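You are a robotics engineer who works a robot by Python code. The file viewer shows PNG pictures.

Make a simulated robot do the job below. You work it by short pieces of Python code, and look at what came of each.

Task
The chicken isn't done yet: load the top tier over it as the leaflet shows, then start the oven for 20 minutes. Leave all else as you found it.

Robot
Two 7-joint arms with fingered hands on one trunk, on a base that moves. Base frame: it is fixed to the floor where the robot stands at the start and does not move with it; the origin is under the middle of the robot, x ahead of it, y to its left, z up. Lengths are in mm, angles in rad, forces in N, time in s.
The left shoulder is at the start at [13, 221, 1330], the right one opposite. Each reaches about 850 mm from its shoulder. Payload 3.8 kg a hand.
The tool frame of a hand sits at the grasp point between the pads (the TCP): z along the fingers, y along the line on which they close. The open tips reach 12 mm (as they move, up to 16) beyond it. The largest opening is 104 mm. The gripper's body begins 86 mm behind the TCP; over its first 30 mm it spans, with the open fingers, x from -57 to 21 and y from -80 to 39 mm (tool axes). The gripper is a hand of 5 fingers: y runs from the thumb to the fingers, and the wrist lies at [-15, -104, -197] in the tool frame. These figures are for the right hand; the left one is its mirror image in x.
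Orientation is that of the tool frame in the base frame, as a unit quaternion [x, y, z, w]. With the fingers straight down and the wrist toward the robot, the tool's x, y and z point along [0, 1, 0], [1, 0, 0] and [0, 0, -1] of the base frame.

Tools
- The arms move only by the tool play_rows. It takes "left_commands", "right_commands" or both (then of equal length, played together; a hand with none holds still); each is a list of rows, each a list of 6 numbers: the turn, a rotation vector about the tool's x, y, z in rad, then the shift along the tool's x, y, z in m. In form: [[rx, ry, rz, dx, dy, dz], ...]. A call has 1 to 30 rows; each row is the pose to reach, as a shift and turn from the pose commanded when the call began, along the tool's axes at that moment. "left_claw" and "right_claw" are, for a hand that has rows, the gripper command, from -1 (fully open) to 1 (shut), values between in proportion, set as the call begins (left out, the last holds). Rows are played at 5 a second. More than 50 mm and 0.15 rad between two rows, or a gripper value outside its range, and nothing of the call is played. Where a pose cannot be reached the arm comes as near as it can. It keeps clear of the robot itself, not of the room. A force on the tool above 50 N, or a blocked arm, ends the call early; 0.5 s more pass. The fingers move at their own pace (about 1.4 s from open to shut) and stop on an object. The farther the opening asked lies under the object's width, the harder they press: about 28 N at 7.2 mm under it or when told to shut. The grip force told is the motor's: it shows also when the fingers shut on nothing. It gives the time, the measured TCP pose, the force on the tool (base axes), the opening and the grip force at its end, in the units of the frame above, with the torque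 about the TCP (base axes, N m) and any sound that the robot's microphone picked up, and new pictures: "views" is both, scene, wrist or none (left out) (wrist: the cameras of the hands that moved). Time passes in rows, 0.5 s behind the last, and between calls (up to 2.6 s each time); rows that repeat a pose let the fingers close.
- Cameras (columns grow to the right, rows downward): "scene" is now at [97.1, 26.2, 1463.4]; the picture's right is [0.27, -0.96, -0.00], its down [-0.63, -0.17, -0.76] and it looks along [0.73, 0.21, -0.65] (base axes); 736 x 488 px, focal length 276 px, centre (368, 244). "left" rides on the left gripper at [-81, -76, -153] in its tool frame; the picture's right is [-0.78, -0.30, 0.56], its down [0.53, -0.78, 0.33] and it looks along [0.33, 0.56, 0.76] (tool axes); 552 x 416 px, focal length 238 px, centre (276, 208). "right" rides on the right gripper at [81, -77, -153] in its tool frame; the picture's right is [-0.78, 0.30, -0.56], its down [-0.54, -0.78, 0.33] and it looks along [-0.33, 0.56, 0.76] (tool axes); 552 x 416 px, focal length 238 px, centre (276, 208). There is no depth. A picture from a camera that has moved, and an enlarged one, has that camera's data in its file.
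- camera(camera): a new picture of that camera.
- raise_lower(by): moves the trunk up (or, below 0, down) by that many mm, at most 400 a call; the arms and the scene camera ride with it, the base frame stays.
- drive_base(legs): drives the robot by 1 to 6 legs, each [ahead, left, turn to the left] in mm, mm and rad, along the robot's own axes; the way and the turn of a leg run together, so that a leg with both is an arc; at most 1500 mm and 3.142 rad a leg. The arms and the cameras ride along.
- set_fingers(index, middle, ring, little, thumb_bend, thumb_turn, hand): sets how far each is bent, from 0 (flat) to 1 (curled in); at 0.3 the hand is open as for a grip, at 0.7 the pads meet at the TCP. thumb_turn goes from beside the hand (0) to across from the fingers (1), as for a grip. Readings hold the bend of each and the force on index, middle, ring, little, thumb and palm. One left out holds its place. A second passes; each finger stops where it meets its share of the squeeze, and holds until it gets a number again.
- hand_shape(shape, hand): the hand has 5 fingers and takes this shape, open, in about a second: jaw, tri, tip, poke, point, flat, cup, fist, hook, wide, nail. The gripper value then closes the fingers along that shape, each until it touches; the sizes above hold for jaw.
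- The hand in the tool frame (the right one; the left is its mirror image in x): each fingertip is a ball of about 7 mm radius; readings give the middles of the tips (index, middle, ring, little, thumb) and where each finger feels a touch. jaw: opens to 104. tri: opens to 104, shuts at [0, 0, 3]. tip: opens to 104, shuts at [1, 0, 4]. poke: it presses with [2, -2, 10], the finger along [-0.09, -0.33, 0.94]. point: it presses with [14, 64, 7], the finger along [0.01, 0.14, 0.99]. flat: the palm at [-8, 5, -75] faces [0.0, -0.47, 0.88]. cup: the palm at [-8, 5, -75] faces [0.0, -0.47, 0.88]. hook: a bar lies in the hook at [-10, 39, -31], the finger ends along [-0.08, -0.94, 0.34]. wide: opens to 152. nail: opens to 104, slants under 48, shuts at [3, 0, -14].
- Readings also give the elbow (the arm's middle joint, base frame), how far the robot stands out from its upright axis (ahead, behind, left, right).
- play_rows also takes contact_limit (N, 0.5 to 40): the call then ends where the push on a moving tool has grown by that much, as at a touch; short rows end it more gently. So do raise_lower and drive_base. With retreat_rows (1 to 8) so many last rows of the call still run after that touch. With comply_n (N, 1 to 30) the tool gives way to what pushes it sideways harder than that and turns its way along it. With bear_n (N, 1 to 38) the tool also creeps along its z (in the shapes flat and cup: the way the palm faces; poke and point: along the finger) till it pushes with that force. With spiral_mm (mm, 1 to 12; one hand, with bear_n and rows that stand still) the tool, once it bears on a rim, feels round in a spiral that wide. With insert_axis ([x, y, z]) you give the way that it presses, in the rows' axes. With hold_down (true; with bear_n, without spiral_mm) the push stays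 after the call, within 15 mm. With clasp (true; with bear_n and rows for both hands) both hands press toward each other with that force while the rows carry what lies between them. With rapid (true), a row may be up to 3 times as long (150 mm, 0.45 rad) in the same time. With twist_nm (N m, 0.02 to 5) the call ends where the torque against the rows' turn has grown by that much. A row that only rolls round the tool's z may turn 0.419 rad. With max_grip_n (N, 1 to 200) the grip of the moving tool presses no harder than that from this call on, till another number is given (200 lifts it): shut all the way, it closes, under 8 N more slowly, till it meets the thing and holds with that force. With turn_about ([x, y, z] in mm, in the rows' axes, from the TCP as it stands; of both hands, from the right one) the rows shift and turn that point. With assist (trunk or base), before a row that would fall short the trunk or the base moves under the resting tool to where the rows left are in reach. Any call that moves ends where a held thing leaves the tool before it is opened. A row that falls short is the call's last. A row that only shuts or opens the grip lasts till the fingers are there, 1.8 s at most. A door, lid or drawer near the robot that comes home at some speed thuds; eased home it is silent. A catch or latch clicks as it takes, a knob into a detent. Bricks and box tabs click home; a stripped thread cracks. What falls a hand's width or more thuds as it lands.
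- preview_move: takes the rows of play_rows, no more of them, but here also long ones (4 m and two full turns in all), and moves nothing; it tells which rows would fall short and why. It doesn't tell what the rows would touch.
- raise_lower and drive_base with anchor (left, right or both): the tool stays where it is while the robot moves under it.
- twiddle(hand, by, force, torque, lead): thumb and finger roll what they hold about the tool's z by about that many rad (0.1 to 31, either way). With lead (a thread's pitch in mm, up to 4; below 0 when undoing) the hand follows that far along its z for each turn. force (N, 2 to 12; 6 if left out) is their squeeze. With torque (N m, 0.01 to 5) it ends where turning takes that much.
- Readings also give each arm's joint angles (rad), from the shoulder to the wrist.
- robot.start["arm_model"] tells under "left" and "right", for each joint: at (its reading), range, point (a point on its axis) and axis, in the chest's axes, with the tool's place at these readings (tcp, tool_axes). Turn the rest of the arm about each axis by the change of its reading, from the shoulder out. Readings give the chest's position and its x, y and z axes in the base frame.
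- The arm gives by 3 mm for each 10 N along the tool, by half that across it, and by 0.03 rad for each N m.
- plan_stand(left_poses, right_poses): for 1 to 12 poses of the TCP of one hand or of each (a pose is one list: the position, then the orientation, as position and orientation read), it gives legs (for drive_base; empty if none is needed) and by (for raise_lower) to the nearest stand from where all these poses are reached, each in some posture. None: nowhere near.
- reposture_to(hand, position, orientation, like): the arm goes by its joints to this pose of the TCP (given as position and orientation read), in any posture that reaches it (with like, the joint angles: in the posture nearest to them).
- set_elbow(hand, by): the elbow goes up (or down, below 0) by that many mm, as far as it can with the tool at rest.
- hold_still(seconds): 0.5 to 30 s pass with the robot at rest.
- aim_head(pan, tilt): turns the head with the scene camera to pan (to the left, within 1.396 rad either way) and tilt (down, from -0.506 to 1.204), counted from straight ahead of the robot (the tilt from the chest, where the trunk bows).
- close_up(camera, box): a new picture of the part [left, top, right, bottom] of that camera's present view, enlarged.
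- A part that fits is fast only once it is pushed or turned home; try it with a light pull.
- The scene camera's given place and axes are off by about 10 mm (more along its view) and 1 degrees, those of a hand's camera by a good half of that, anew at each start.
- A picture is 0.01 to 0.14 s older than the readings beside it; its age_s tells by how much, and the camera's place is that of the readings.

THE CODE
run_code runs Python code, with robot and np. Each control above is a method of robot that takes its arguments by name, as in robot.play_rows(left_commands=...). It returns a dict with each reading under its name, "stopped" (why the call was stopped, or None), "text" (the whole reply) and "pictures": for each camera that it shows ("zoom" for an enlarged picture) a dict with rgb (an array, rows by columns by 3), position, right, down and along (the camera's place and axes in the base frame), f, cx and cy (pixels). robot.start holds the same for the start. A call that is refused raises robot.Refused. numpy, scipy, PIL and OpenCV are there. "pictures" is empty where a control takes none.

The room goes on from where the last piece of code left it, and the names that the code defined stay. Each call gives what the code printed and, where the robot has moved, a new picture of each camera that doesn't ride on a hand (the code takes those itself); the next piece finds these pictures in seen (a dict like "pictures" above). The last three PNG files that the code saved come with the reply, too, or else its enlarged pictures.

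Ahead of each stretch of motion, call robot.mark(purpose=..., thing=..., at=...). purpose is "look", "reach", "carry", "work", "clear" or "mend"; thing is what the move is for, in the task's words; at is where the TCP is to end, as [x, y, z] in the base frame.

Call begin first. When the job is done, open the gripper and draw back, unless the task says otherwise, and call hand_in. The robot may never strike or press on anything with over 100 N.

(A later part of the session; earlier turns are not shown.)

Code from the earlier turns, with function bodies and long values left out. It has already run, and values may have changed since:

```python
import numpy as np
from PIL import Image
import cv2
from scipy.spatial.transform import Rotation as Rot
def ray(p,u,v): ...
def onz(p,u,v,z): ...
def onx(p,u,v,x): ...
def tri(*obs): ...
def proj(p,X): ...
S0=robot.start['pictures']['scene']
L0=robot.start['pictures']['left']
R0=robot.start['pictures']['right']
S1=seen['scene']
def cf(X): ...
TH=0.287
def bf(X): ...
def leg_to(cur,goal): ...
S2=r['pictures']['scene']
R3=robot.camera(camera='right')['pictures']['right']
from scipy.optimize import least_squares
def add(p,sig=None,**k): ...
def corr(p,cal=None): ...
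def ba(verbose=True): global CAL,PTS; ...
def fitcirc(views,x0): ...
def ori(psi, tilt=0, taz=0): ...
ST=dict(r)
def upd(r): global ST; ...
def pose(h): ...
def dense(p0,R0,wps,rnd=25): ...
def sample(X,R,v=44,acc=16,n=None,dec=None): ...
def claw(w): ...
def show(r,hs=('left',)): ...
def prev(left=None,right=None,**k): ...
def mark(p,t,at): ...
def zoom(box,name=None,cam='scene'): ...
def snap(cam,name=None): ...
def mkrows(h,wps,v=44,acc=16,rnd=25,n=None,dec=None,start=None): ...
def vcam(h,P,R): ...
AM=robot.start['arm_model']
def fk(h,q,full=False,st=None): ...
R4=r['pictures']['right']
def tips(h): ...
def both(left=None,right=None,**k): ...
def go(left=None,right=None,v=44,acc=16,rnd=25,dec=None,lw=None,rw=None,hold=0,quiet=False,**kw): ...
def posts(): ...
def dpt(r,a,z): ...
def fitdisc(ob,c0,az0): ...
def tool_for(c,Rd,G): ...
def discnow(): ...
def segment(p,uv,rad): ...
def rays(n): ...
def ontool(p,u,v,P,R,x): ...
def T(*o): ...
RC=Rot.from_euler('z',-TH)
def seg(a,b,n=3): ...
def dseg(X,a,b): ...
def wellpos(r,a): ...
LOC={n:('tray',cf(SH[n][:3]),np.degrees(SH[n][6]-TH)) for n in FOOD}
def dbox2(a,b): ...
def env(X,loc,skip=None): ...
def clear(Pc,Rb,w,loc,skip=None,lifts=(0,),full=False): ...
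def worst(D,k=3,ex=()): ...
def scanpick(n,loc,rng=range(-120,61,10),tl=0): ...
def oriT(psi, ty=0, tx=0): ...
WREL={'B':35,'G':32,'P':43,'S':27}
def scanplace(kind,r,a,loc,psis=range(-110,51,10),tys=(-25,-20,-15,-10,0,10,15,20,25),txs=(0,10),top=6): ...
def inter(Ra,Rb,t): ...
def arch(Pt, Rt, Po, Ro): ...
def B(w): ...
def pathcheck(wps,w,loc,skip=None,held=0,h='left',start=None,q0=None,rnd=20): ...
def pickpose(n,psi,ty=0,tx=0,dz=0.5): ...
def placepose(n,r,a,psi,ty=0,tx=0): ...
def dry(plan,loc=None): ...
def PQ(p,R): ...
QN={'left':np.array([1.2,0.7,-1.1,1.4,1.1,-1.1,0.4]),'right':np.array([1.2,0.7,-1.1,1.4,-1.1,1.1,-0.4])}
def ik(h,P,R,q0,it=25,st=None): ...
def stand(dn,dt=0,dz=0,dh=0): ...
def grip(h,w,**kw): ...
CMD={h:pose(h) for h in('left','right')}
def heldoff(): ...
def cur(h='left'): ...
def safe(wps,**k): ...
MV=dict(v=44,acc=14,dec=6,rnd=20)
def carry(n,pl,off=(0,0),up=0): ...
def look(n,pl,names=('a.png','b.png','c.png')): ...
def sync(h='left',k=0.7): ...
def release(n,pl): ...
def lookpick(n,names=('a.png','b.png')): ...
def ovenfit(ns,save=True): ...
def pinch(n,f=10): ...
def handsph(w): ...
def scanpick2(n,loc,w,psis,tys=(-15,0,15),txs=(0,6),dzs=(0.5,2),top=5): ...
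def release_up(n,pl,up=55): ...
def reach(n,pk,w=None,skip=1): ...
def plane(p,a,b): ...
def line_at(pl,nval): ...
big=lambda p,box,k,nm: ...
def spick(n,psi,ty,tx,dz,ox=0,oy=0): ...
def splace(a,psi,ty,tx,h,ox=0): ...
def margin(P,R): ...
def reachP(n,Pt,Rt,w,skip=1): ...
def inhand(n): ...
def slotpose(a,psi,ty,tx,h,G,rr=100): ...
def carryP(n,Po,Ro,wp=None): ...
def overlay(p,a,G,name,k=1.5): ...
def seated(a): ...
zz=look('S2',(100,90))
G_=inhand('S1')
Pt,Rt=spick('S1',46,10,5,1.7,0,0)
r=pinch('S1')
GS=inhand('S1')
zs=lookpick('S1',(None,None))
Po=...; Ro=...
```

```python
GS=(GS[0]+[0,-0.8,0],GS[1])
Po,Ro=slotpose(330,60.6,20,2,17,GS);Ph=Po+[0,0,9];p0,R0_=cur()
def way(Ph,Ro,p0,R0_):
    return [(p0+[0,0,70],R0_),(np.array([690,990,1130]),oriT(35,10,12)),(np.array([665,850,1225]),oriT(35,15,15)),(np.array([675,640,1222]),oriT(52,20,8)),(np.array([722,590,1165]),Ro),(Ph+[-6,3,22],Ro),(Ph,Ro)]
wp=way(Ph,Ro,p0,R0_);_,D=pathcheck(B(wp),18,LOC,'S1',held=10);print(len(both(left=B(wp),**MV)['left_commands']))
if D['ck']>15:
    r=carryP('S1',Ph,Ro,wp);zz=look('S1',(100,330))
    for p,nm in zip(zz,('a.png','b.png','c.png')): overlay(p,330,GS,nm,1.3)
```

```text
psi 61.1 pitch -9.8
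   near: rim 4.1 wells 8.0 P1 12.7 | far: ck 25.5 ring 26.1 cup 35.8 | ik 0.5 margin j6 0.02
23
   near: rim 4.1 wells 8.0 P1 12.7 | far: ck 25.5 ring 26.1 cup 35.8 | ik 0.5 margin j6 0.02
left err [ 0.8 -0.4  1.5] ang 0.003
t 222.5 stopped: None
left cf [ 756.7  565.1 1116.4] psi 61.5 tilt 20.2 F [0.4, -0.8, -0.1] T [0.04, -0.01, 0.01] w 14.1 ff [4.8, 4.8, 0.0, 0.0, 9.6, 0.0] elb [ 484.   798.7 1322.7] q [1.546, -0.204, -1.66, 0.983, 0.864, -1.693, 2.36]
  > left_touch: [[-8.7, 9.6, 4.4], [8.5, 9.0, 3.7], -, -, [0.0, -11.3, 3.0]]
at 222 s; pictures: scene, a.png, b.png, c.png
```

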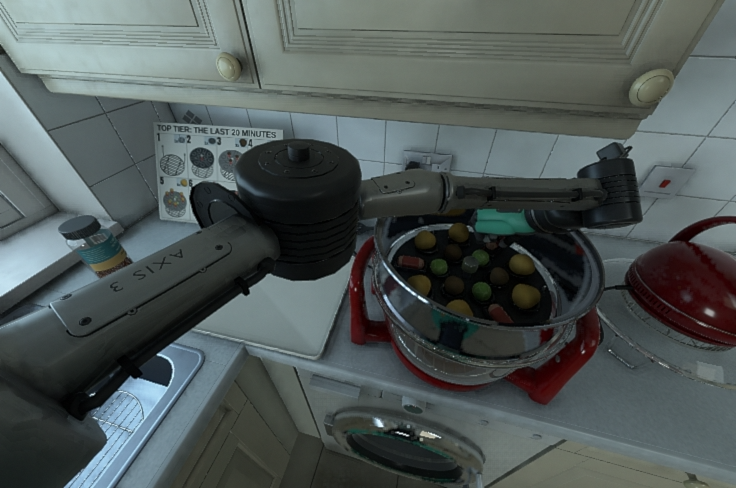

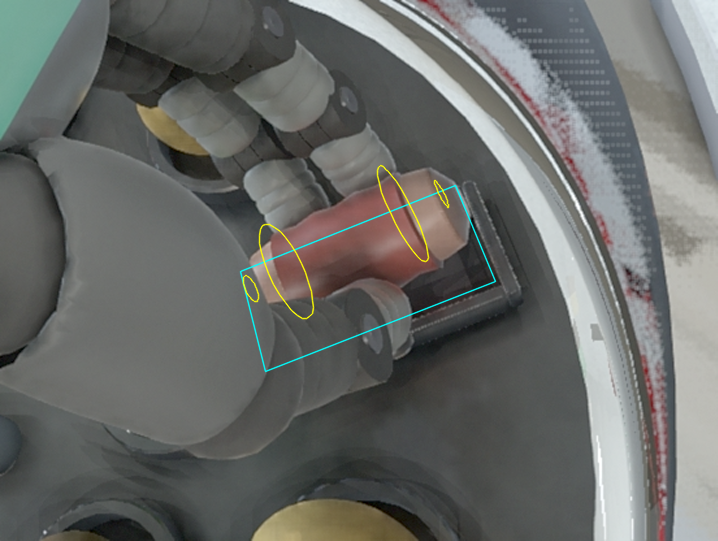

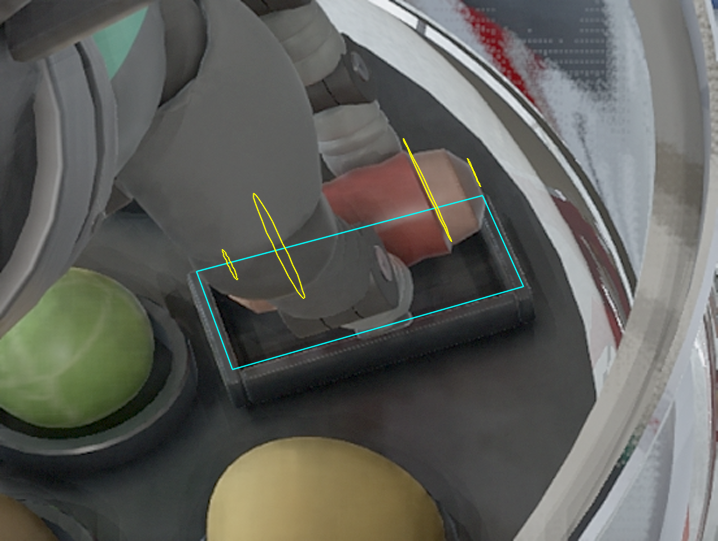

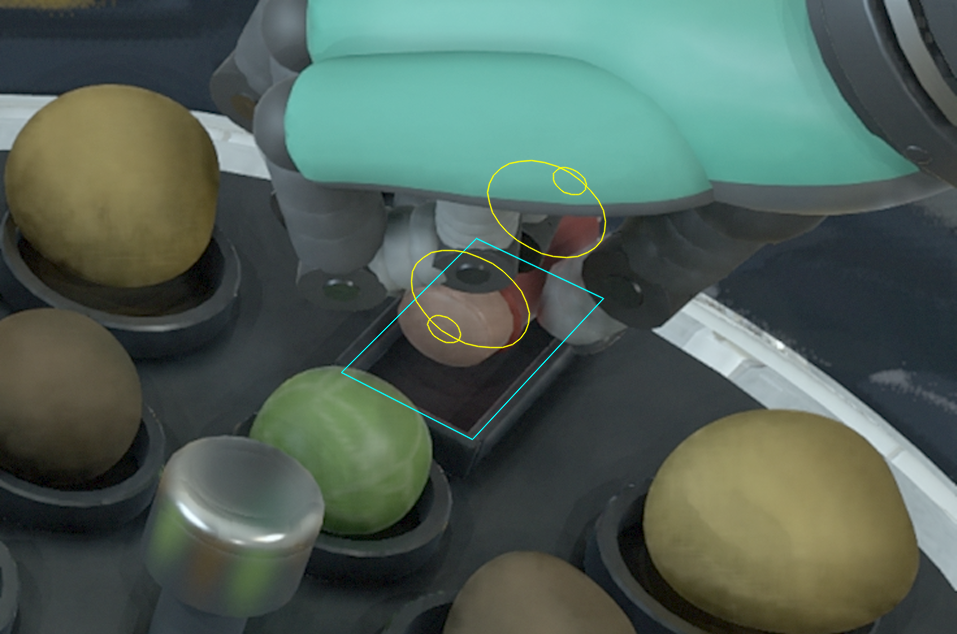

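```python
GS=(GS[0]+[0.7,-1.0,0.5],GS[1])
Po,Ro=slotpose(330,60.6,20,2,16.5,GS)
mark('carry','sausage into its slot on the top tier',bf(Po))
r=go(left=B([(Po+[0,0,6],Ro),(Po,Ro)]),v=3.5,acc=4,rnd=1.5,contact_limit=3);zz=look('S1',(100,330))
for p,nm in zip(zz,('a.png','b.png','c.png')): overlay(p,330,GS,nm,1.3)
```

```text
psi 61.1 pitch -9.8
left err [1.1 0.7 3.4] ang 0.003
t 223.9 stopped: stopped in row 4 (left hand): the force on the tool changed by as much as was asked; the commanded pose now lies on the row's line, as far along as the tool got
left cf [ 757.8  566.8 1109.6] psi 61.5 tilt 20.2 F [-0.4, -0.1, 0.6] T [0.04, 0.0, 0.01] w 14.8 ff [5.4, 6.1, 0.0, 0.1, 10.2, 0.0] elb [ 482.   800.2 1319. ] q [1.534, -0.201, -1.665, 0.986, 0.855, -1.688, 2.363]
  > left_touch: [[-8.3, 9.2, 4.3], [9.5, 10.4, 5.2], -, -, [0.0, -11.0, 3.2]]
at 224 s; pictures: scene, a.png, b.png, c.png
```

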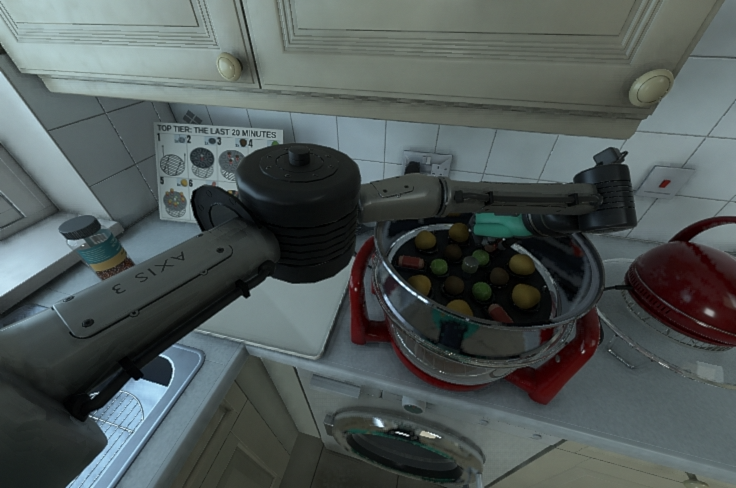

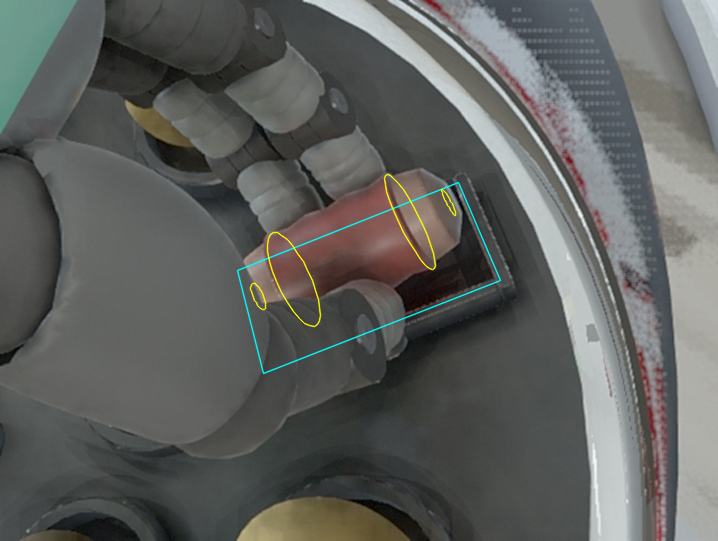

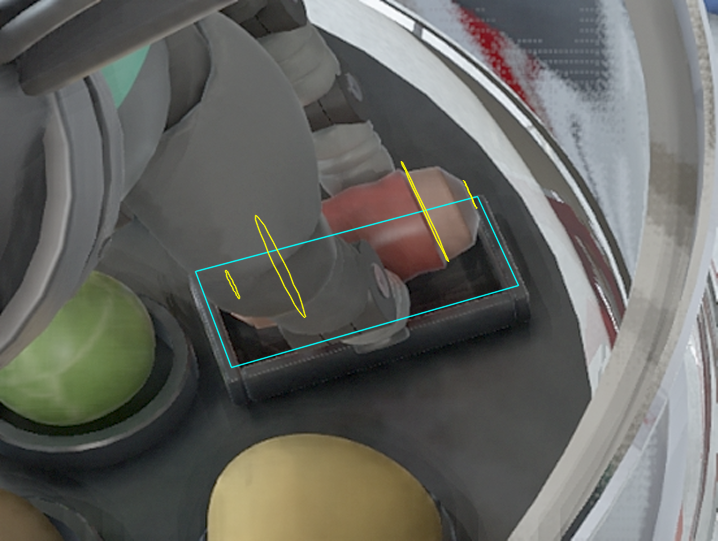

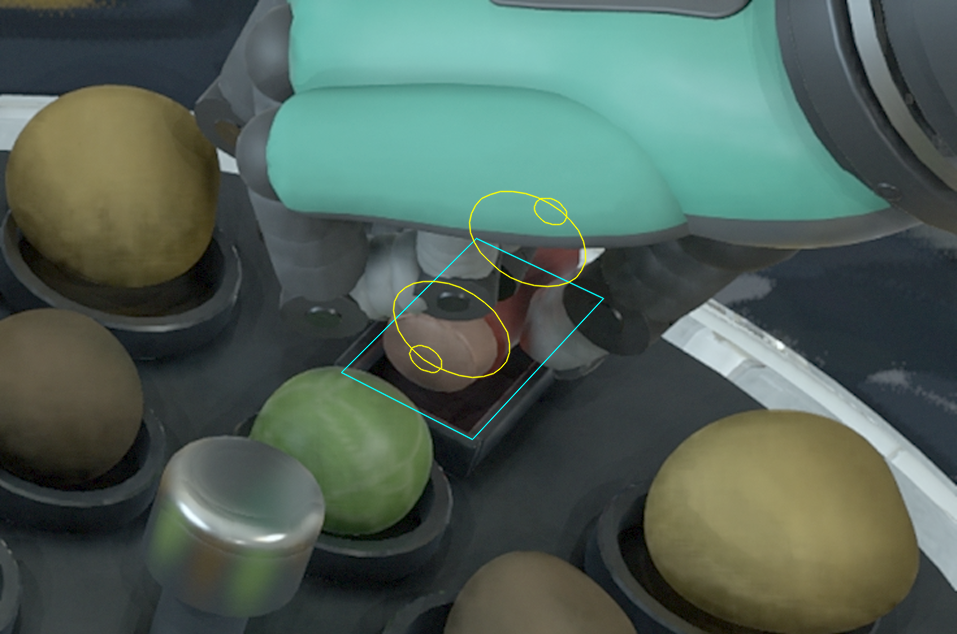

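```python
p0,R0_=cur()
wp=[(p0+[-8,5,28],R0_),(np.array([722,590,1165]),R0_),(np.array([672,645,1222]),oriT(48,18,8)),(np.array([610,830,1228]),oriT(0,8,12)),(np.array([530,975,1215]),oriT(-55,0,15))]
l=dict(LOC);l['S1']=('oven',wellpos(100,330)+[0,0,10.6],330)
pathcheck(B(wp),28,l);ok=safe(B(wp),v=44,acc=10,dec=12,rnd=18)
if ok:
    release('S1',(100,330));mark('clear','loaded top tier',bf(wp[-1][0]))
    r=go(left=B(wp),v=44,acc=10,dec=12,rnd=18)
    Z_done=zoom([385,215,565,335],'a.png');Z_doneR=zoom([0,160,200,310],'b.png','right')
    mark('look','oven lid',CMD['right'][0])
    r=upd(robot.aim_head(pan=-0.42,tilt=0.55));S10=r['pictures']['scene'];S10['cam']='scene'
    R10=snap('right','c.png')
```

```text
near: S1 4.4 wells 6.8 P3 7.3 | far: ck 26.4 ring 27.1 cup 34.9 | ik 0.4 margin j4 0.05
grip None w 27.3 ff [0.0, 0.1, 0.1, 0.0, 0.0, 0.1] F [-0.4, -0.2, 0.0] []
left err [-0.9  0.6 -0.6] ang 0.003
t 230.1 stopped: None
left cf [ 529.1  975.6 1214.4] psi -54.9 tilt 15.0 F [0.8, 0.5, 0.7] T [-0.02, -0.03, -0.01] w 27.3 ff [0.0, 0.0, 0.1, 0.0, 0.1, 0.0] elb [ 142.5 1169.8 1301.2] q [1.976, 1.911, -1.745, 2.192, 2.159, -1.096, -0.744]
at 232 s; pictures: scene, a.png, b.png, c.png
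```

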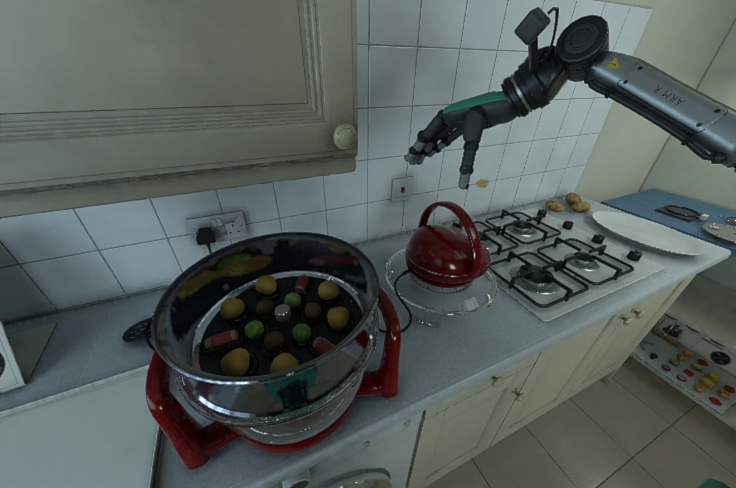

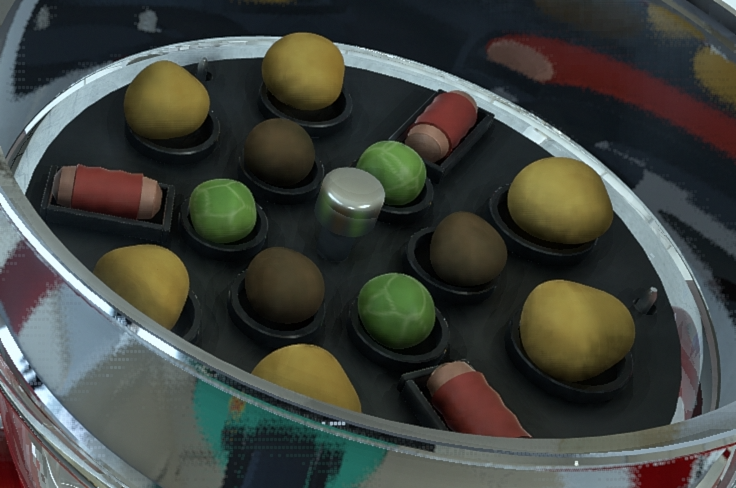

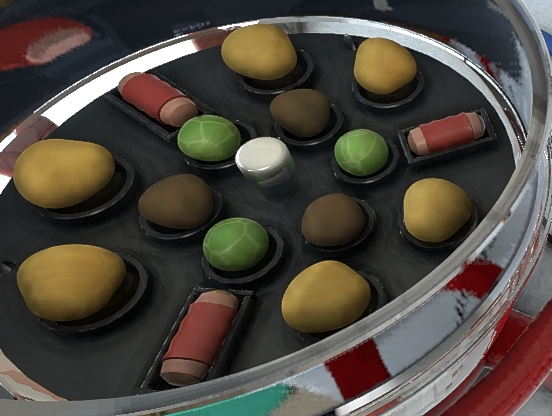

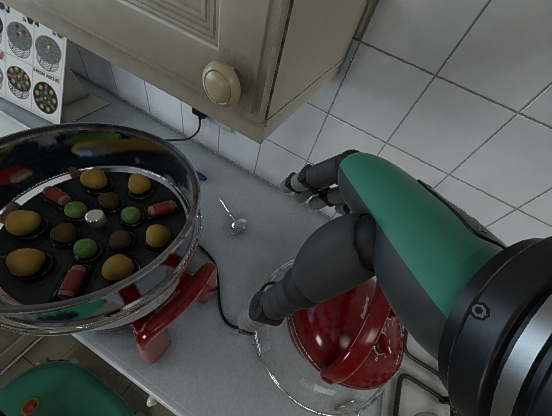

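```python
Z_l10=zoom([375,190,510,335],'a.png');Z_lR10=zoom([240,250,430,416],'b.png','right');Z_s10=zoom([180,200,255,255],'c.png')
```

```text
at 232 s; pictures: a.png, b.png, c.png
```

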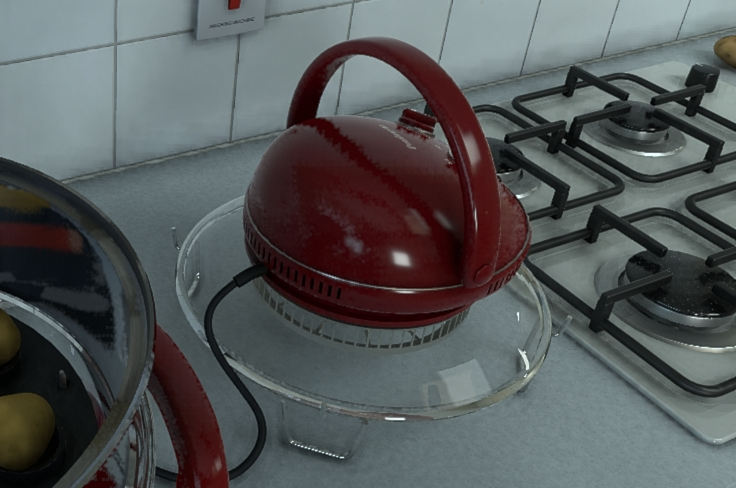

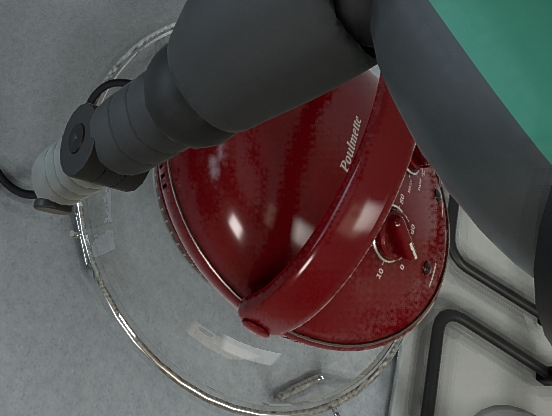

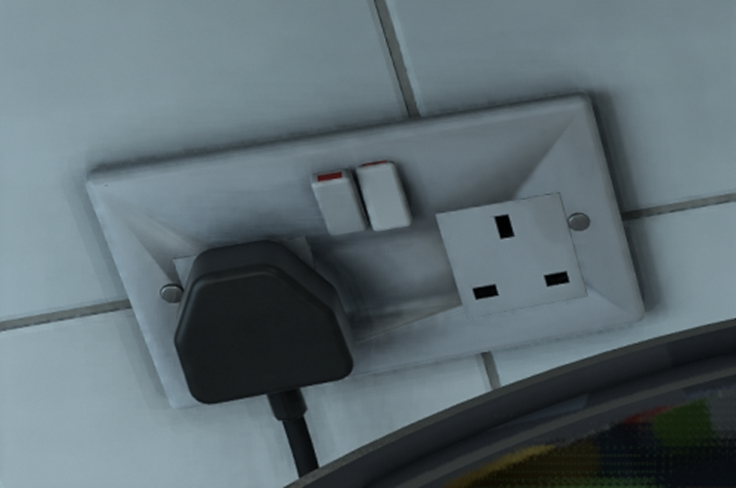

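```python
Z_k10=zoom([355,310,415,370],'a.png','right')
Image.fromarray(R0['rgb']).crop((0,0,190,160)).resize((950,800),Image.BICUBIC).save('b.png')
Image.fromarray(L0['rgb']).crop((210,35,370,200)).resize((800,825),Image.BICUBIC).save('c.png')
import os;print(sorted(os.listdir('.'))[:40])
```

```text
['.link', '.mark', '.new', '.shown', 'a.png', 'b.png', 'c.png', 'now.json', 'pics', 'printed.txt']
at 232 s; pictures: a.png, b.png, c.png
```

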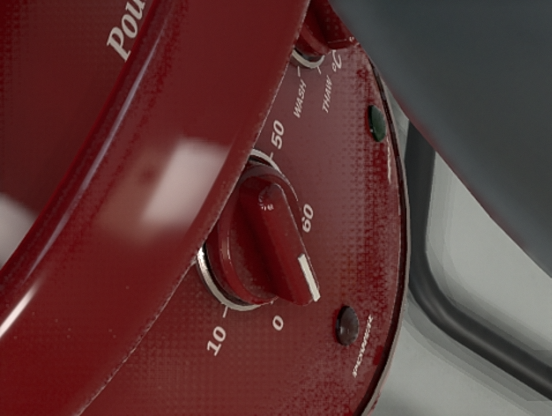

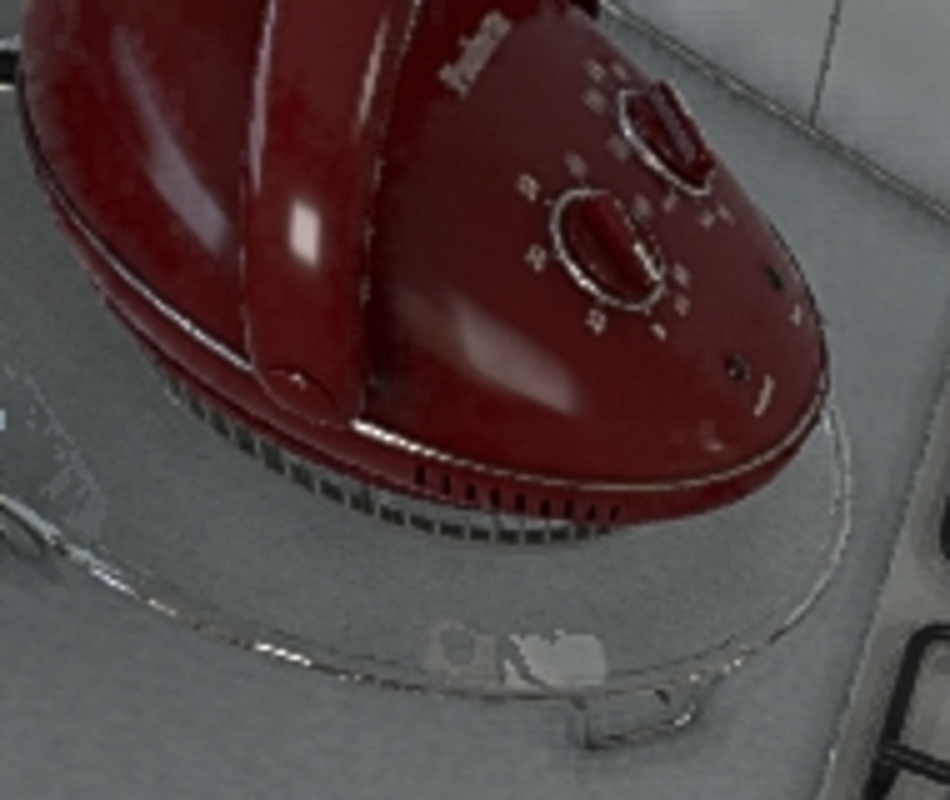

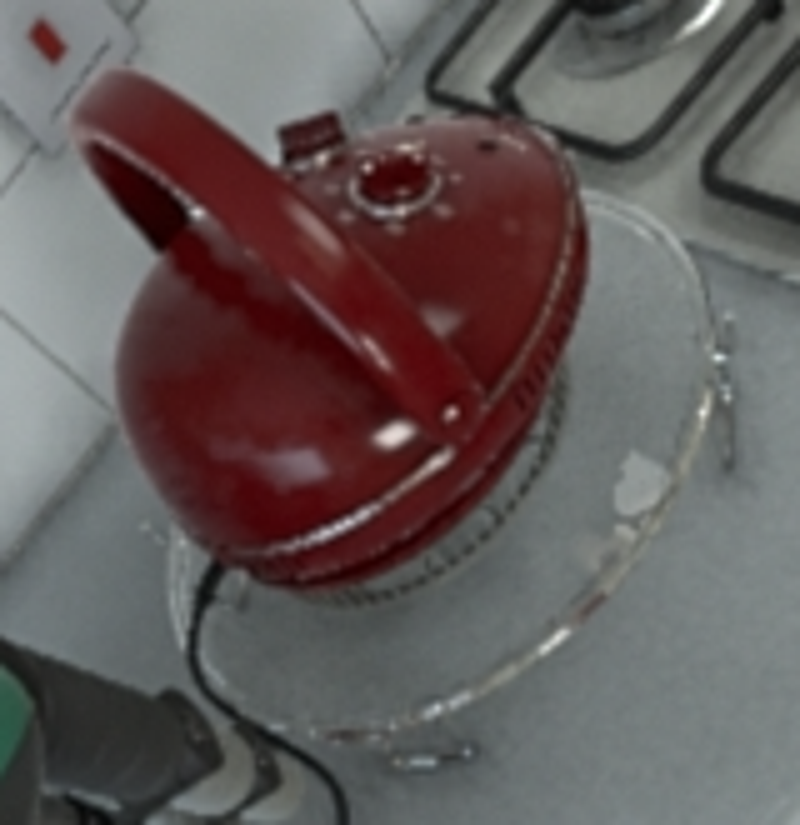

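```python
def zdict(p,cu,cv_,s,W=736,H=488):
    q=dict(p);q['f']=p['f']*s;q['cx']=W/2+(p['cx']-cu)*s;q['cy']=H/2+(p['cy']-cv_)*s;return q
ZS1=zdict(S1,510,245,488/170);ZS0=zdict(S0,181,210,488/240)
R05=dict(R0);R05.update(f=R0['f']*5,cx=R0['cx']*5,cy=R0['cy']*5)
L05=dict(L0);L05.update(f=L0['f']*5,cx=(L0['cx']-210)*5,cy=(L0['cy']-35)*5)
print('cap',T((Z_l10,483,274),(Z_lR10,256,327),(R05,295,388),(L05,450,420),(ZS1,318,280),(ZS0,608,248)))
print('led',T((Z_k10,347,325),(R05,737,367),(L05,488,146),(ZS1,477,268),(ZS0,703,213)))
print('led2',T((Z_k10,377,123),(R05,775,277),(ZS1,489,239)))
print('cord',T((Z_l10,265,269),(R05,15,65),(L05,220,568),(ZS1,235,218),(ZS0,549,231)))
print('timer',T((Z_k10,252,235),(R05,607,250),(L05,395,187),(ZS1,431,227),(ZS0,659,190)))
rim=[(Z_l10,[(176,272),(200,220),(190,320),(260,383),(400,420),(500,398),(552,330),(540,282)]),(Z_lR10,[(76,230),(100,300),(170,375),(260,413),(350,400),(398,350),(130,50)]),
     (ZS1,[(166,270),(200,345),(300,400),(400,413),(480,388),(512,338),(190,232)]),(R05,[(100,580),(280,660),(550,700),(750,660),(850,500)]),(L05,[(170,580),(210,700),(330,742),(550,650),(690,470),(715,340),(640,215)])]
xl,e=fitcirc(rim,[*bf([800,150,0])[:2],960,160]);print(cf(xl[:3]),xl[3],e)
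```

```text
cap (array([ 681.8,  167.1, 1062. ]), [0.1, 1.6, 0.9, 3.1, 1.8, 0.2])
led (array([ 778.9,   64.5, 1058.6]), [2.4, 3.0, 2.8, 3.7, 8.0])
led2 (array([ 829.7,   67.4, 1063.5]), [1.3, 1.2, 0.1])
cord (array([ 789.4,  276.1, 1021. ]), [1.4, 3.6, 1.5, 2.5, 3.5])
timer (array([ 767.4,  110.6, 1092.1]), [0.5, 1.3, 0.6, 1.6, 2.2])
[801.1 171.6 966.9] 157.0538483158867 [-0.7  2.5 -1.3 -0.6 -0.4 -2.6 -0.3  3.1  4.4  4.5 -1.1 -3.  -0.6 -0.7 -0.8 -0.5  4.7  3.7 -1.3 -5.4  2.4 -1.6  0.2  0.5 -0.3  3.3  1.1 -0.2  3.   1.4 -0.
  0.5  0.  -1.8]
at 232 s; pictures: none, as the robot has not moved
```

```python
Z_h10=zoom([405,195,495,285],'a.png')
q=corr(Z_h10);LC=np.array([801.1,171.6]);LA=2.5
def lidpt(x,y,z,C=None,A=None):
    C=LC if C is None else C;A=np.radians(LA if A is None else A)
    return np.array([C[0]+x*np.cos(A)-y*np.sin(A),C[1]+x*np.sin(A)+y*np.cos(A),z])
def draw(p,polys,name,k=1.0,g=0.7):
    q=corr(p);im=np.clip(255*(p['rgb']/255.)**g,0,255).astype(np.uint8);im=cv2.resize(im,None,fx=k,fy=k,interpolation=cv2.INTER_CUBIC)
    for P,col in polys: cv2.polylines(im,[np.round(proj(q,np.array([bf(x) for x in P]))*k).astype(np.int32)],False,col,1,cv2.LINE_AA)
    Image.fromarray(im).save(name)
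th=np.linspace(0,np.pi,40)
def arcs(a,b,d,w,zp=1062,y0=0):
    return [([lidpt((a-e)*np.cos(t),y0+s*w/2,zp+(b-e)*np.sin(t)) for t in th],col) for s in(-1,1) for e,col in((0,(0,255,255)),(d,(255,255,0)))]
A_=arcs(118,118,13,28)
draw(Z_h10,A_,'b.png');draw(R05|{'rgb':np.array(Image.fromarray(R0['rgb']).crop((0,0,190,160)).resize((950,800),Image.BICUBIC))},A_,'x.png',0.6)
draw(L05|{'rgb':np.array(Image.fromarray(L0['rgb']).crop((210,35,370,200)).resize((800,825),Image.BICUBIC))},A_,'y.png',0.6)
draw(S0,A_,'z.png',4)
im=Image.new('RGB',(1600,500));im.paste(Image.open('x.png'),(0,0));im.paste(Image.open('y.png'),(570,0));im.paste(Image.open('z.png').crop((1000,520,1500,1020)),(1060,0));im.save('c.png')
Image.open('b.png').save('b.png');Image.open('a.png').save('a.png');im.save('c.png')
```

```text
at 232 s; pictures: b.png, a.png, c.png
```

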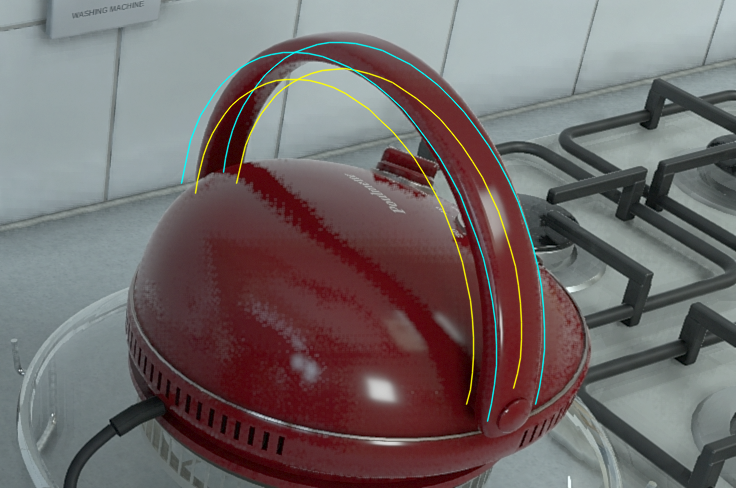

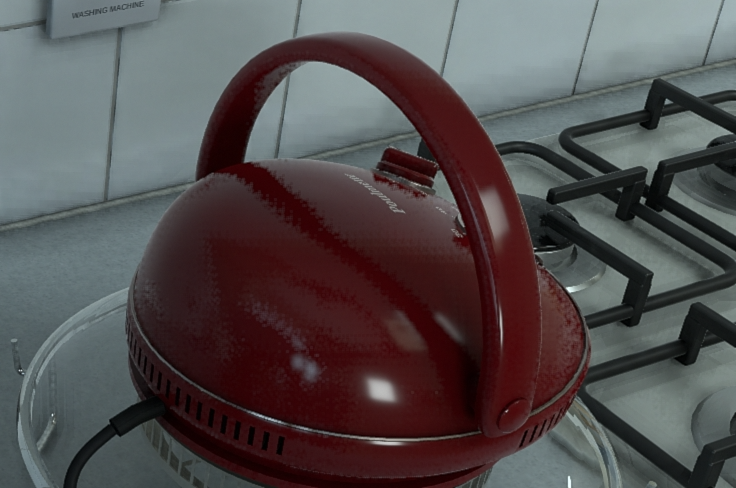

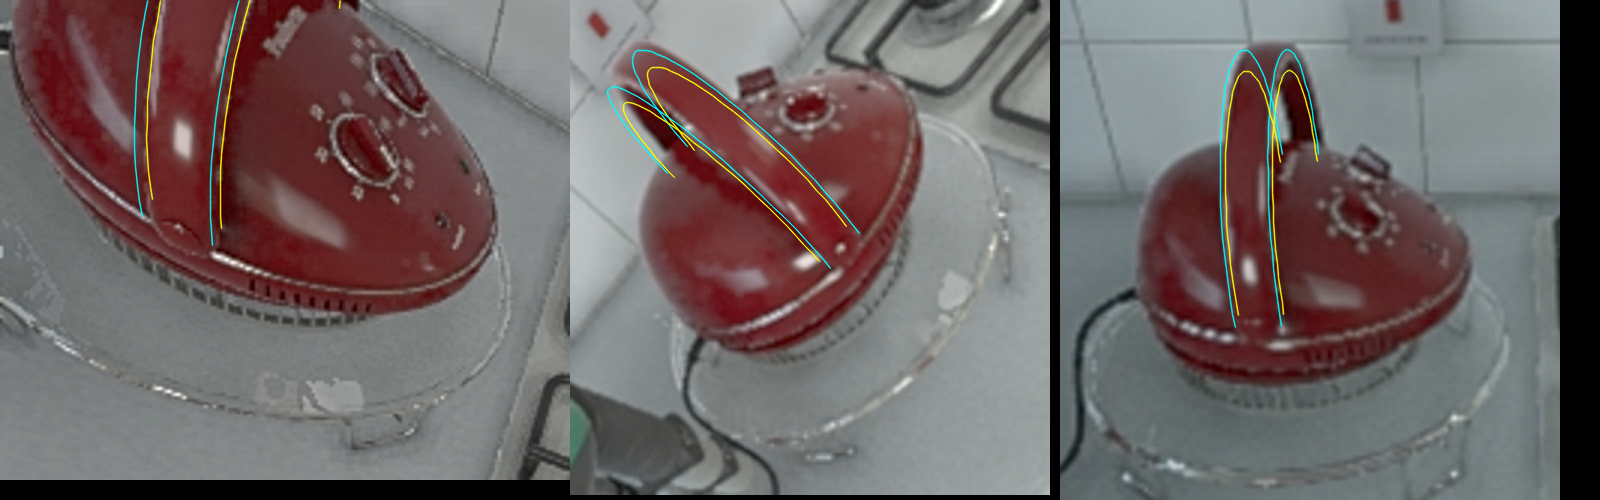

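```python
def hsdf(X,x):
    cx,cy,A,a,b,w,d,ph,zp=x;A=np.radians(A);ph=np.radians(ph)
    D=X-[cx,cy,zp];u=D[...,0]*np.cos(A)+D[...,1]*np.sin(A);v=-D[...,0]*np.sin(A)+D[...,1]*np.cos(A);z=D[...,2]
    z2=z*np.cos(ph)+v*np.sin(ph);v2=v*np.cos(ph)-z*np.sin(ph)
    zz=np.maximum(z2,0);k0=np.hypot(u/a,zz/b);k1=np.hypot(u/a**2,zz/b**2)+1e-9;rr=k0*(k0-1)/k1
    rc=4.5;p=np.abs(rr)-d/2+rc;q=np.abs(v2)-w/2+rc
    return np.maximum(dbox2(p,q)-rc,-z2-14)
sil=[(Z_h10,[(198,175),(210,120),(245,70),(300,38),(350,32),(400,48),(450,87),(495,150),(530,232),(542,320),(537,390),(245,160),(256,115),(285,75),(310,61),(350,72),(400,110),(440,175),(470,255)]),
 (ZS1,[(308,272),(325,215),(350,150),(375,100),(400,81),(425,88),(430,110),(418,150)]),(ZS0,[(593,170),(597,120),(615,101),(635,115),(643,150),(596,240),(620,240)]),
 (L05,[(72,120),(110,70),(170,90),(300,200),(400,310),(480,400),(100,185),(160,245)]),(R05,[(243,300),(250,120),(262,10),(365,380),(372,200),(415,10)]),(Z_lR10,[(250,297),(330,205),(372,110),(300,325),(370,250),(410,165)])]
RY=[ray(corr(p),u,v) for p,pts in sil for u,v in pts];O_=RC.apply([r_[0] for r_ in RY]);D_=RC.apply([r_[1] for r_ in RY])
t0=(([800,170,1120]-O_)*D_).sum(1);XS=O_[:,None]+D_[:,None]*(t0[:,None]+np.arange(-170,170,1.))[...,None]
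f=lambda x:np.r_[hsdf(XS,x).min(1),(x[8]-1061)/2,(x[6]-13)/3]
s=least_squares(f,[798,170,1,108,116,28,13,0,1061],loss='soft_l1',diff_step=1e-3,x_scale=1);xh=s.x;print(xh,s.fun)
LC=xh[:2].copy();LA=xh[2]
draw(Z_h10,arcs(xh[3]+xh[6]/2,xh[4]+xh[6]/2,xh[6],xh[5],xh[8]),'a.png')
print('dome', T((Z_lR10,351,143),(Z_h10,376,193),(ZS1,387,172),(R05,472,50)))
print('temp',T((Z_h10,406,172),(R05,665,143),(L05,312,152),(ZS1,449,194)))
for p,pts in((S10,[(407,272),(394,290),(408,310),(406,328),(397,333)]),(R10,[(222,310),(240,328),(218,280),(202,250)]),(S2,[(556,305),(553,290),(600,282),(660,278)])): print([cf(onz(corr(p),u,v,912)).round().tolist() for u,v in pts])
print('plug',T((S10,205,238),(R3,266,76),(R4,216,101)),'thermo',T((R10,238,226),(S0,226,204),(S1,420,224)),cf(onz(corr(R10),219,199,912)))
```

```text
[ 803.2  165.5    0.2  114.5  118.    26.4   11.3    0.8 1060.8] [-0.2  0.4 -1.7  0.1  0.2  0.   0.2  0.1  0.9  0.2  0.4  0.3 -1.3 -0.9 -0.2  0.1 -0.3  1.2  1.2 -2.4 -0.6  1.1  2.6  0.1 -1.1  1.5  0.9 -1.   0.2  1.8 -1.
 -2.6  2.9 -1.4 -1.2 -0.4  0.3 -1.4 -3.9 -2.8  0.5 -2.7 -0.1 -1.  -0.1  0.5  0.6  1.1 -0.4  0.2  0.3  0.1  1.3  1.1 -0.1 -0.6]
dome (array([ 800.4,  158.8, 1110.2]), [1.5, 0.3, 1.5, 0.7])
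temp (array([ 834.4,  110. , 1091.9]), [2.4, 1.5, 1.8, 0.9])
[[906.0, 213.0, 912.0], [845.0, 293.0, 912.0], [759.0, 296.0, 912.0], [707.0, 332.0, 912.0], [702.0, 361.0, 912.0]]
[[715.0, 382.0, 912.0], [705.0, 327.0, 912.0], [765.0, 431.0, 912.0], [806.0, 512.0, 912.0]]
[[874.0, 893.0, 912.0], [924.0, 926.0, 912.0], [1069.0, 864.0, 912.0], [1233.0, 770.0, 912.0]]
plug (array([1109.6,  769.6, 1058.9]), [3.0, 1.6, 2.1]) thermo (array([909.1, 474.3, 934.8]), [0.4, 2.8, 3.0]) [968.5 582.2 912. ]
at 232 s; pictures: a.png
```

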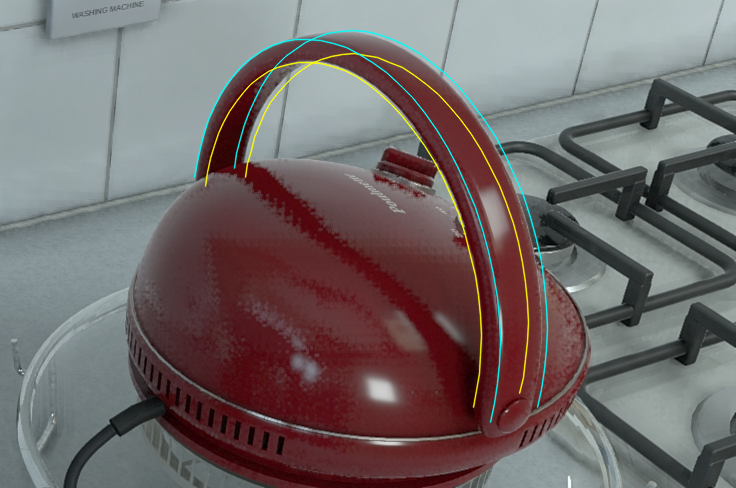

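```python
QN['right']=np.array([1.0,0.8,-1.1,1.5,1.3,-0.7,0.0])
BAR=np.array([-13,11.4,-63.6])
def barpose(c,psi,tx=28):
    R=oriT(psi,0,tx);return np.array(c,float)-(RC*R).apply(BAR),R
def stand_at(n,t,h,dz=0):
    b=cf(np.r_[ST['robot x, y, heading'][:2],0]);return stand(n-b[0],t-b[1],dz,TH+np.radians(h)-ST['robot x, y, heading'][2])
limR=np.array(AM['right']['range'])
def solve(h,P,R,s,q=None,k=8):
    q=QN[h] if q is None else q
    for _ in range(k): q,e=ik(h,bf(P),R,q,st=s)
    mg=np.minimum(q-limR[:,0],limR[:,1]-q);return q,e,mg
for n_,t_,h_ in((200,330,30),(180,380,30),(200,400,20),(170,330,40)):
    s=stand_at(n_,t_,h_);print(n_,t_,h_);q=None
    for nm,c,psi in(('pick',[803,166,1179],90),('lift',[780,166,1280],85),('mid',[640,300,1460],45),('over',[640,613,1460],10),('place',[670,613,1388],10),('place0',[670,613,1388],0)):
        q,e,mg=solve('right',*barpose(c,psi),s,q,4 if q is not None else 8);J=fk('right',q,True,s)[2]
        print('   ',nm,q.round(2).tolist(),'e %.0f j%d %.2f'%(e,mg.argmin()+1,mg.min()),'elbow',cf(J[3]),'wrist',cf(J[5]))
```

```text
200 330 30
    pick [0.66, 1.53, -0.88, 1.39, 2.77, -1.14, -1.63] e 0 j5 0.09 elbow [ 496.5  -87.4 1316.7] wrist [ 805.     1.  1242.6]
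    lift [1.21, 1.71, -1.22, 1.62, 2.7, -1.09, -1.34] e 0 j5 0.16 elbow [ 458.3 -111.9 1347.4] wrist [ 767.6    1.4 1343.6]
    mid [0.73, 2.04, -0.07, 2.4, 1.72, -0.74, 0.67] e 0 j4 0.11 elbow [ 396.1 -112.  1449. ] wrist [ 524.7  181.9 1523.5]
    over [-1.02, 2.57, 1.52, 1.64, 0.97, -1.76, 1.63] e 223 j2 0.00 elbow [ 581.7  141.9 1466.2] wrist [ 592.7  460.8 1547.3]
    place [-1.15, 2.57, 1.48, 1.67, 0.82, -1.72, 1.68] e 206 j1 0.00 elbow [ 595.6  149.8 1434.4] wrist [ 608.8  476.  1477.4]
    place0 [-1.15, 2.57, 1.47, 1.61, 0.85, -1.88, 1.78] e 250 j1 0.00 elbow [ 595.6  149.8 1434.2] wrist [ 628.2  474.  1482.2]
180 380 30
    pick [0.47, 1.46, -0.61, 1.18, 2.69, -1.33, -1.65] e 0 j5 0.17 elbow [ 482.1  -31.1 1298.9] wrist [ 805.     1.  1242.6]
    lift [1.14, 1.69, -1.15, 1.44, 2.74, -1.24, -1.43] e 0 j5 0.12 elbow [ 443.8  -58.9 1347.6] wrist [ 767.6    1.4 1343.6]
    mid [1.0, 2.1, -0.39, 2.35, 1.91, -0.7, 0.37] e 0 j4 0.16 elbow [ 342.2  -76.5 1431.8] wrist [ 524.7  181.9 1523.5]
    over [-0.98, 2.57, 1.49, 1.71, 0.99, -1.7, 1.59] e 135 j2 0.00 elbow [ 557.7  189.5 1473.6] wrist [ 549.5  511.7 1541.4]
    place [-1.14, 2.57, 1.45, 1.74, 0.83, -1.65, 1.64] e 114 j2 0.00 elbow [ 574.9  199.3 1436.3] wrist [ 567.7  527.5 1462.7]
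    place0 [-1.15, 2.57, 1.47, 1.68, 0.83, -1.83, 1.72] e 162 j1 0.00 elbow [ 575.7  199.8 1434.1] wrist [ 587.5  526.6 1473.3]
200 400 20
    pick [0.69, 1.12, -0.49, 1.08, 2.28, -1.49, -1.49] e 0 j6 0.51 elbow [ 475.7   -5.9 1240.7] wrist [ 805.     1.1 1242.7]
    lift [0.64, 1.34, -0.39, 1.36, 2.4, -1.38, -1.25] e 0 j5 0.46 elbow [ 446.8  -42.6 1285.2] wrist [ 767.9    1.6 1343.8]
    mid [0.66, 2.12, -0.12, 2.31, 2.08, -0.56, 0.24] e 0 j4 0.20 elbow [ 308.6  -60.6 1469. ] wrist [ 524.7  181.9 1523.5]
    over [-0.96, 2.57, 1.52, 1.76, 1.03, -1.66, 1.63] e 197 j2 0.00 elbow [ 535.7  145.7 1478.8] wrist [ 562.9  465.8 1551.3]
    place [-1.15, 2.57, 1.51, 1.79, 0.83, -1.65, 1.65] e 188 j1 0.00 elbow [ 558.   153.8 1435.2] wrist [ 587.1  479.6 1472.9]
    place0 [-1.15, 2.57, 1.5, 1.74, 0.86, -1.82, 1.76] e 234 j1 0.00 elbow [ 558.   153.8 1435.1] wrist [ 603.   477.2 1477.7]
170 330 40
    pick [1.58, 1.73, -1.84, 1.35, 2.83, -1.19, -1.69] e 0 j5 0.03 elbow [ 493.4  -66.5 1325.3] wrist [ 804.9    1.  1242.6]
    lift [1.68, 1.9, -1.6, 1.58, 2.61, -1.18, -1.31] e 0 j5 0.25 elbow [ 452.2  -91.7 1325.7] wrist [ 767.6    1.6 1343.9]
    mid [1.29, 2.0, -0.56, 2.41, 1.66, -0.95, 0.6] e 0 j4 0.11 elbow [ 422.3  -99.4 1387.2] wrist [ 525.   182.1 1523.8]
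    over [1.76, 0.33, -1.23, 1.57, 0.51, -1.96, 1.3] e 0 j6 0.05 elbow [ 578.1  297.  1392.8] wrist [ 478.2  582.2 1523.6]
    place [1.65, 0.42, -1.32, 1.64, 0.47, -1.85, 1.39] e 0 j6 0.15 elbow [ 592.1  277.4 1359.7] wrist [ 508.   582.3 1451.6]
    place0 [1.73, 0.33, -1.42, 1.51, 0.52, -1.95, 1.51] e 0 j6 0.05 elbow [ 580.1  298.4 1379.5] wrist [ 505.2  610.9 1451.6]
at 232 s; pictures: none, as the robot has not moved
```

```python
cage=[(Z_l10,[(258,293),(290,322),(340,342),(400,349),(450,336),(468,318)]),(ZS1,[(236,280),(270,320),(320,347),(380,352),(420,342)]),(R05,[(165,385),(300,480),(450,540),(560,540),(615,525)]),(L05,[(310,605),(400,595),(500,535),(555,450),(568,390)])]
xc,e=fitcirc(cage,[*bf([800,168,0])[:2],970,90]);print('cage',cf(xc[:3]),xc[3],e)
rng=np.random.default_rng(0)
def ik0(h,P,R,q,s):
    Rm=R.as_matrix()
    for k in range(40):
        p,r,pts,ax=fk(h,q,True,s);e=np.r_[(P-p)/1000,0.3*Rot.from_matrix(Rm@r.T).as_rotvec()]
        if np.linalg.norm(e)<5e-4: break
        J=np.r_[np.cross(ax,(p-pts)/1000).T,0.3*ax.T];dq=J.T@np.linalg.solve(J@J.T+3e-4*np.eye(6),e);dq*=min(1,0.5/np.abs(dq).max());q=np.clip(q+dq,limR[:,0],limR[:,1])
    return q,np.linalg.norm(e)*1000
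def sols(h,P,R,s,n=40,show_=3):
    out=[]
    for i in range(n):
        q=np.r_[rng.uniform([0,0,-2,0.8],[2.2,2,0,2.2]),rng.uniform([-2.5,-1.5,-2.5],[2.5,1.5,2.5])]
        q,e=ik0(h,bf(P),R,q,s)
        if e<1 and q[2]<0.3: out.append((np.minimum(q-limR[:,0],limR[:,1]-q).min(),q,cf(fk(h,q,True,s)[2][3])))
    for sg in(-1,1):
        o=sorted([x for x in out if np.sign(x[1][5])==sg],key=lambda x:-x[0])
        for x in o[:show_]: print('      ',round(x[0],2),x[1].round(2).tolist(),x[2].round().tolist())
    return out
for st_,ps in(((220,330,15),(('pick',[803,166,1179],90),('up',[680,200,1450],50))),((220,260,0),(('pick',[803,166,1179],90),)),((160,660,0),(('arr',[650,400,1450],30),('over',[655,613,1450],0),('place',[670,613,1388],0)))):
    s=stand_at(*st_);print(st_)
    for nm,c,psi in ps: print('  ',nm);sols('right',*barpose(c,psi),s,30,2)
```

```text
cage [802.2 170.4 975.4] 92.80198134341268 [ 1.2  0.3 -1.   0.6  2.   1.3 -1.6 -2.8  2.6 -0.8  0.2 -0.4 -2.9  1.1 -1.1 -2.2  0.6 -1.   2.9  1.1 -0.7]
(220, 330, 15)
   pick
       0.62 [0.74, 0.95, -0.51, 1.25, 2.13, -1.38, -1.33] [483.0, -63.0, 1214.0]
       0.59 [0.83, 1.03, -0.71, 1.25, 2.27, -1.31, -1.38] [484.0, -74.0, 1235.0]
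       0.79 [1.11, 1.12, -1.17, 1.25, -0.62, 1.21, 1.65] [489.0, -85.0, 1275.0]
       0.74 [0.94, 1.08, -0.89, 1.25, -0.76, 1.27, 1.71] [486.0, -80.0, 1253.0]
   up
       0.34 [0.45, 2.09, -0.05, 2.17, 2.43, -0.51, -0.25] [320.0, -133.0, 1476.0]
       0.34 [0.46, 1.97, -0.01, 2.17, 2.24, -0.59, -0.11] [336.0, -144.0, 1448.0]
       0.04 [0.76, 1.21, -0.01, 2.17, -1.56, 1.24, -2.97] [449.0, -118.0, 1277.0]
       0.0 [0.46, 2.0, -0.02, 2.17, -0.86, 0.57, 3.0] [332.0, -142.0, 1455.0]
(220, 260, 0)
   pick
       0.62 [1.2, 0.51, -1.09, 0.93, 2.24, -1.28, -1.4] [486.0, -80.0, 1247.0]
       0.61 [1.07, 0.43, -0.76, 0.93, 1.95, -1.4, -1.34] [482.0, -61.0, 1218.0]
       0.85 [1.46, 0.56, -1.65, 0.93, -0.4, 1.16, 1.56] [493.0, -89.0, 1300.0]
       0.84 [1.45, 0.56, -1.64, 0.93, -0.41, 1.16, 1.57] [493.0, -89.0, 1298.0]
(160, 660, 0)
   arr
       0.58 [2.09, 1.36, -1.59, 1.94, 1.72, -0.85, 0.14] [251.0, 162.0, 1377.0]
       0.58 [0.99, 1.0, -0.24, 1.94, 1.35, -1.31, 0.12] [325.0, 200.0, 1266.0]
       0.13 [0.07, 2.43, 0.03, 1.94, 0.05, 0.35, 2.28] [188.0, 251.0, 1556.0]
       0.13 [0.07, 2.44, 0.03, 1.94, 0.06, 0.35, 2.27] [188.0, 252.0, 1557.0]
   over
       0.53 [2.01, 0.6, -1.48, 1.93, 0.92, -1.48, 1.33] [405.0, 301.0, 1444.0]
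       0.46 [1.89, 0.58, -1.35, 1.93, 0.85, -1.55, 1.28] [417.0, 304.0, 1419.0]
       0.58 [2.24, 0.59, -1.72, 1.93, -2.1, 1.34, -1.71] [379.0, 302.0, 1488.0]
       0.43 [1.84, 0.57, -1.3, 1.93, -2.32, 1.58, -1.89] [422.0, 306.0, 1409.0]
   place
       0.54 [2.16, 0.59, -1.82, 1.98, 0.9, -1.29, 1.54] [392.0, 302.0, 1469.0]
       0.54 [2.11, 0.6, -1.76, 1.98, 0.88, -1.32, 1.52] [397.0, 300.0, 1458.0]
       0.54 [2.12, 0.6, -1.77, 1.98, -2.26, 1.31, -1.62] [397.0, 300.0, 1460.0]
       0.41 [1.73, 0.6, -1.38, 1.98, -2.45, 1.52, -1.82] [426.0, 300.0, 1378.0]
at 232 s; pictures: none, as the robot has not moved
```

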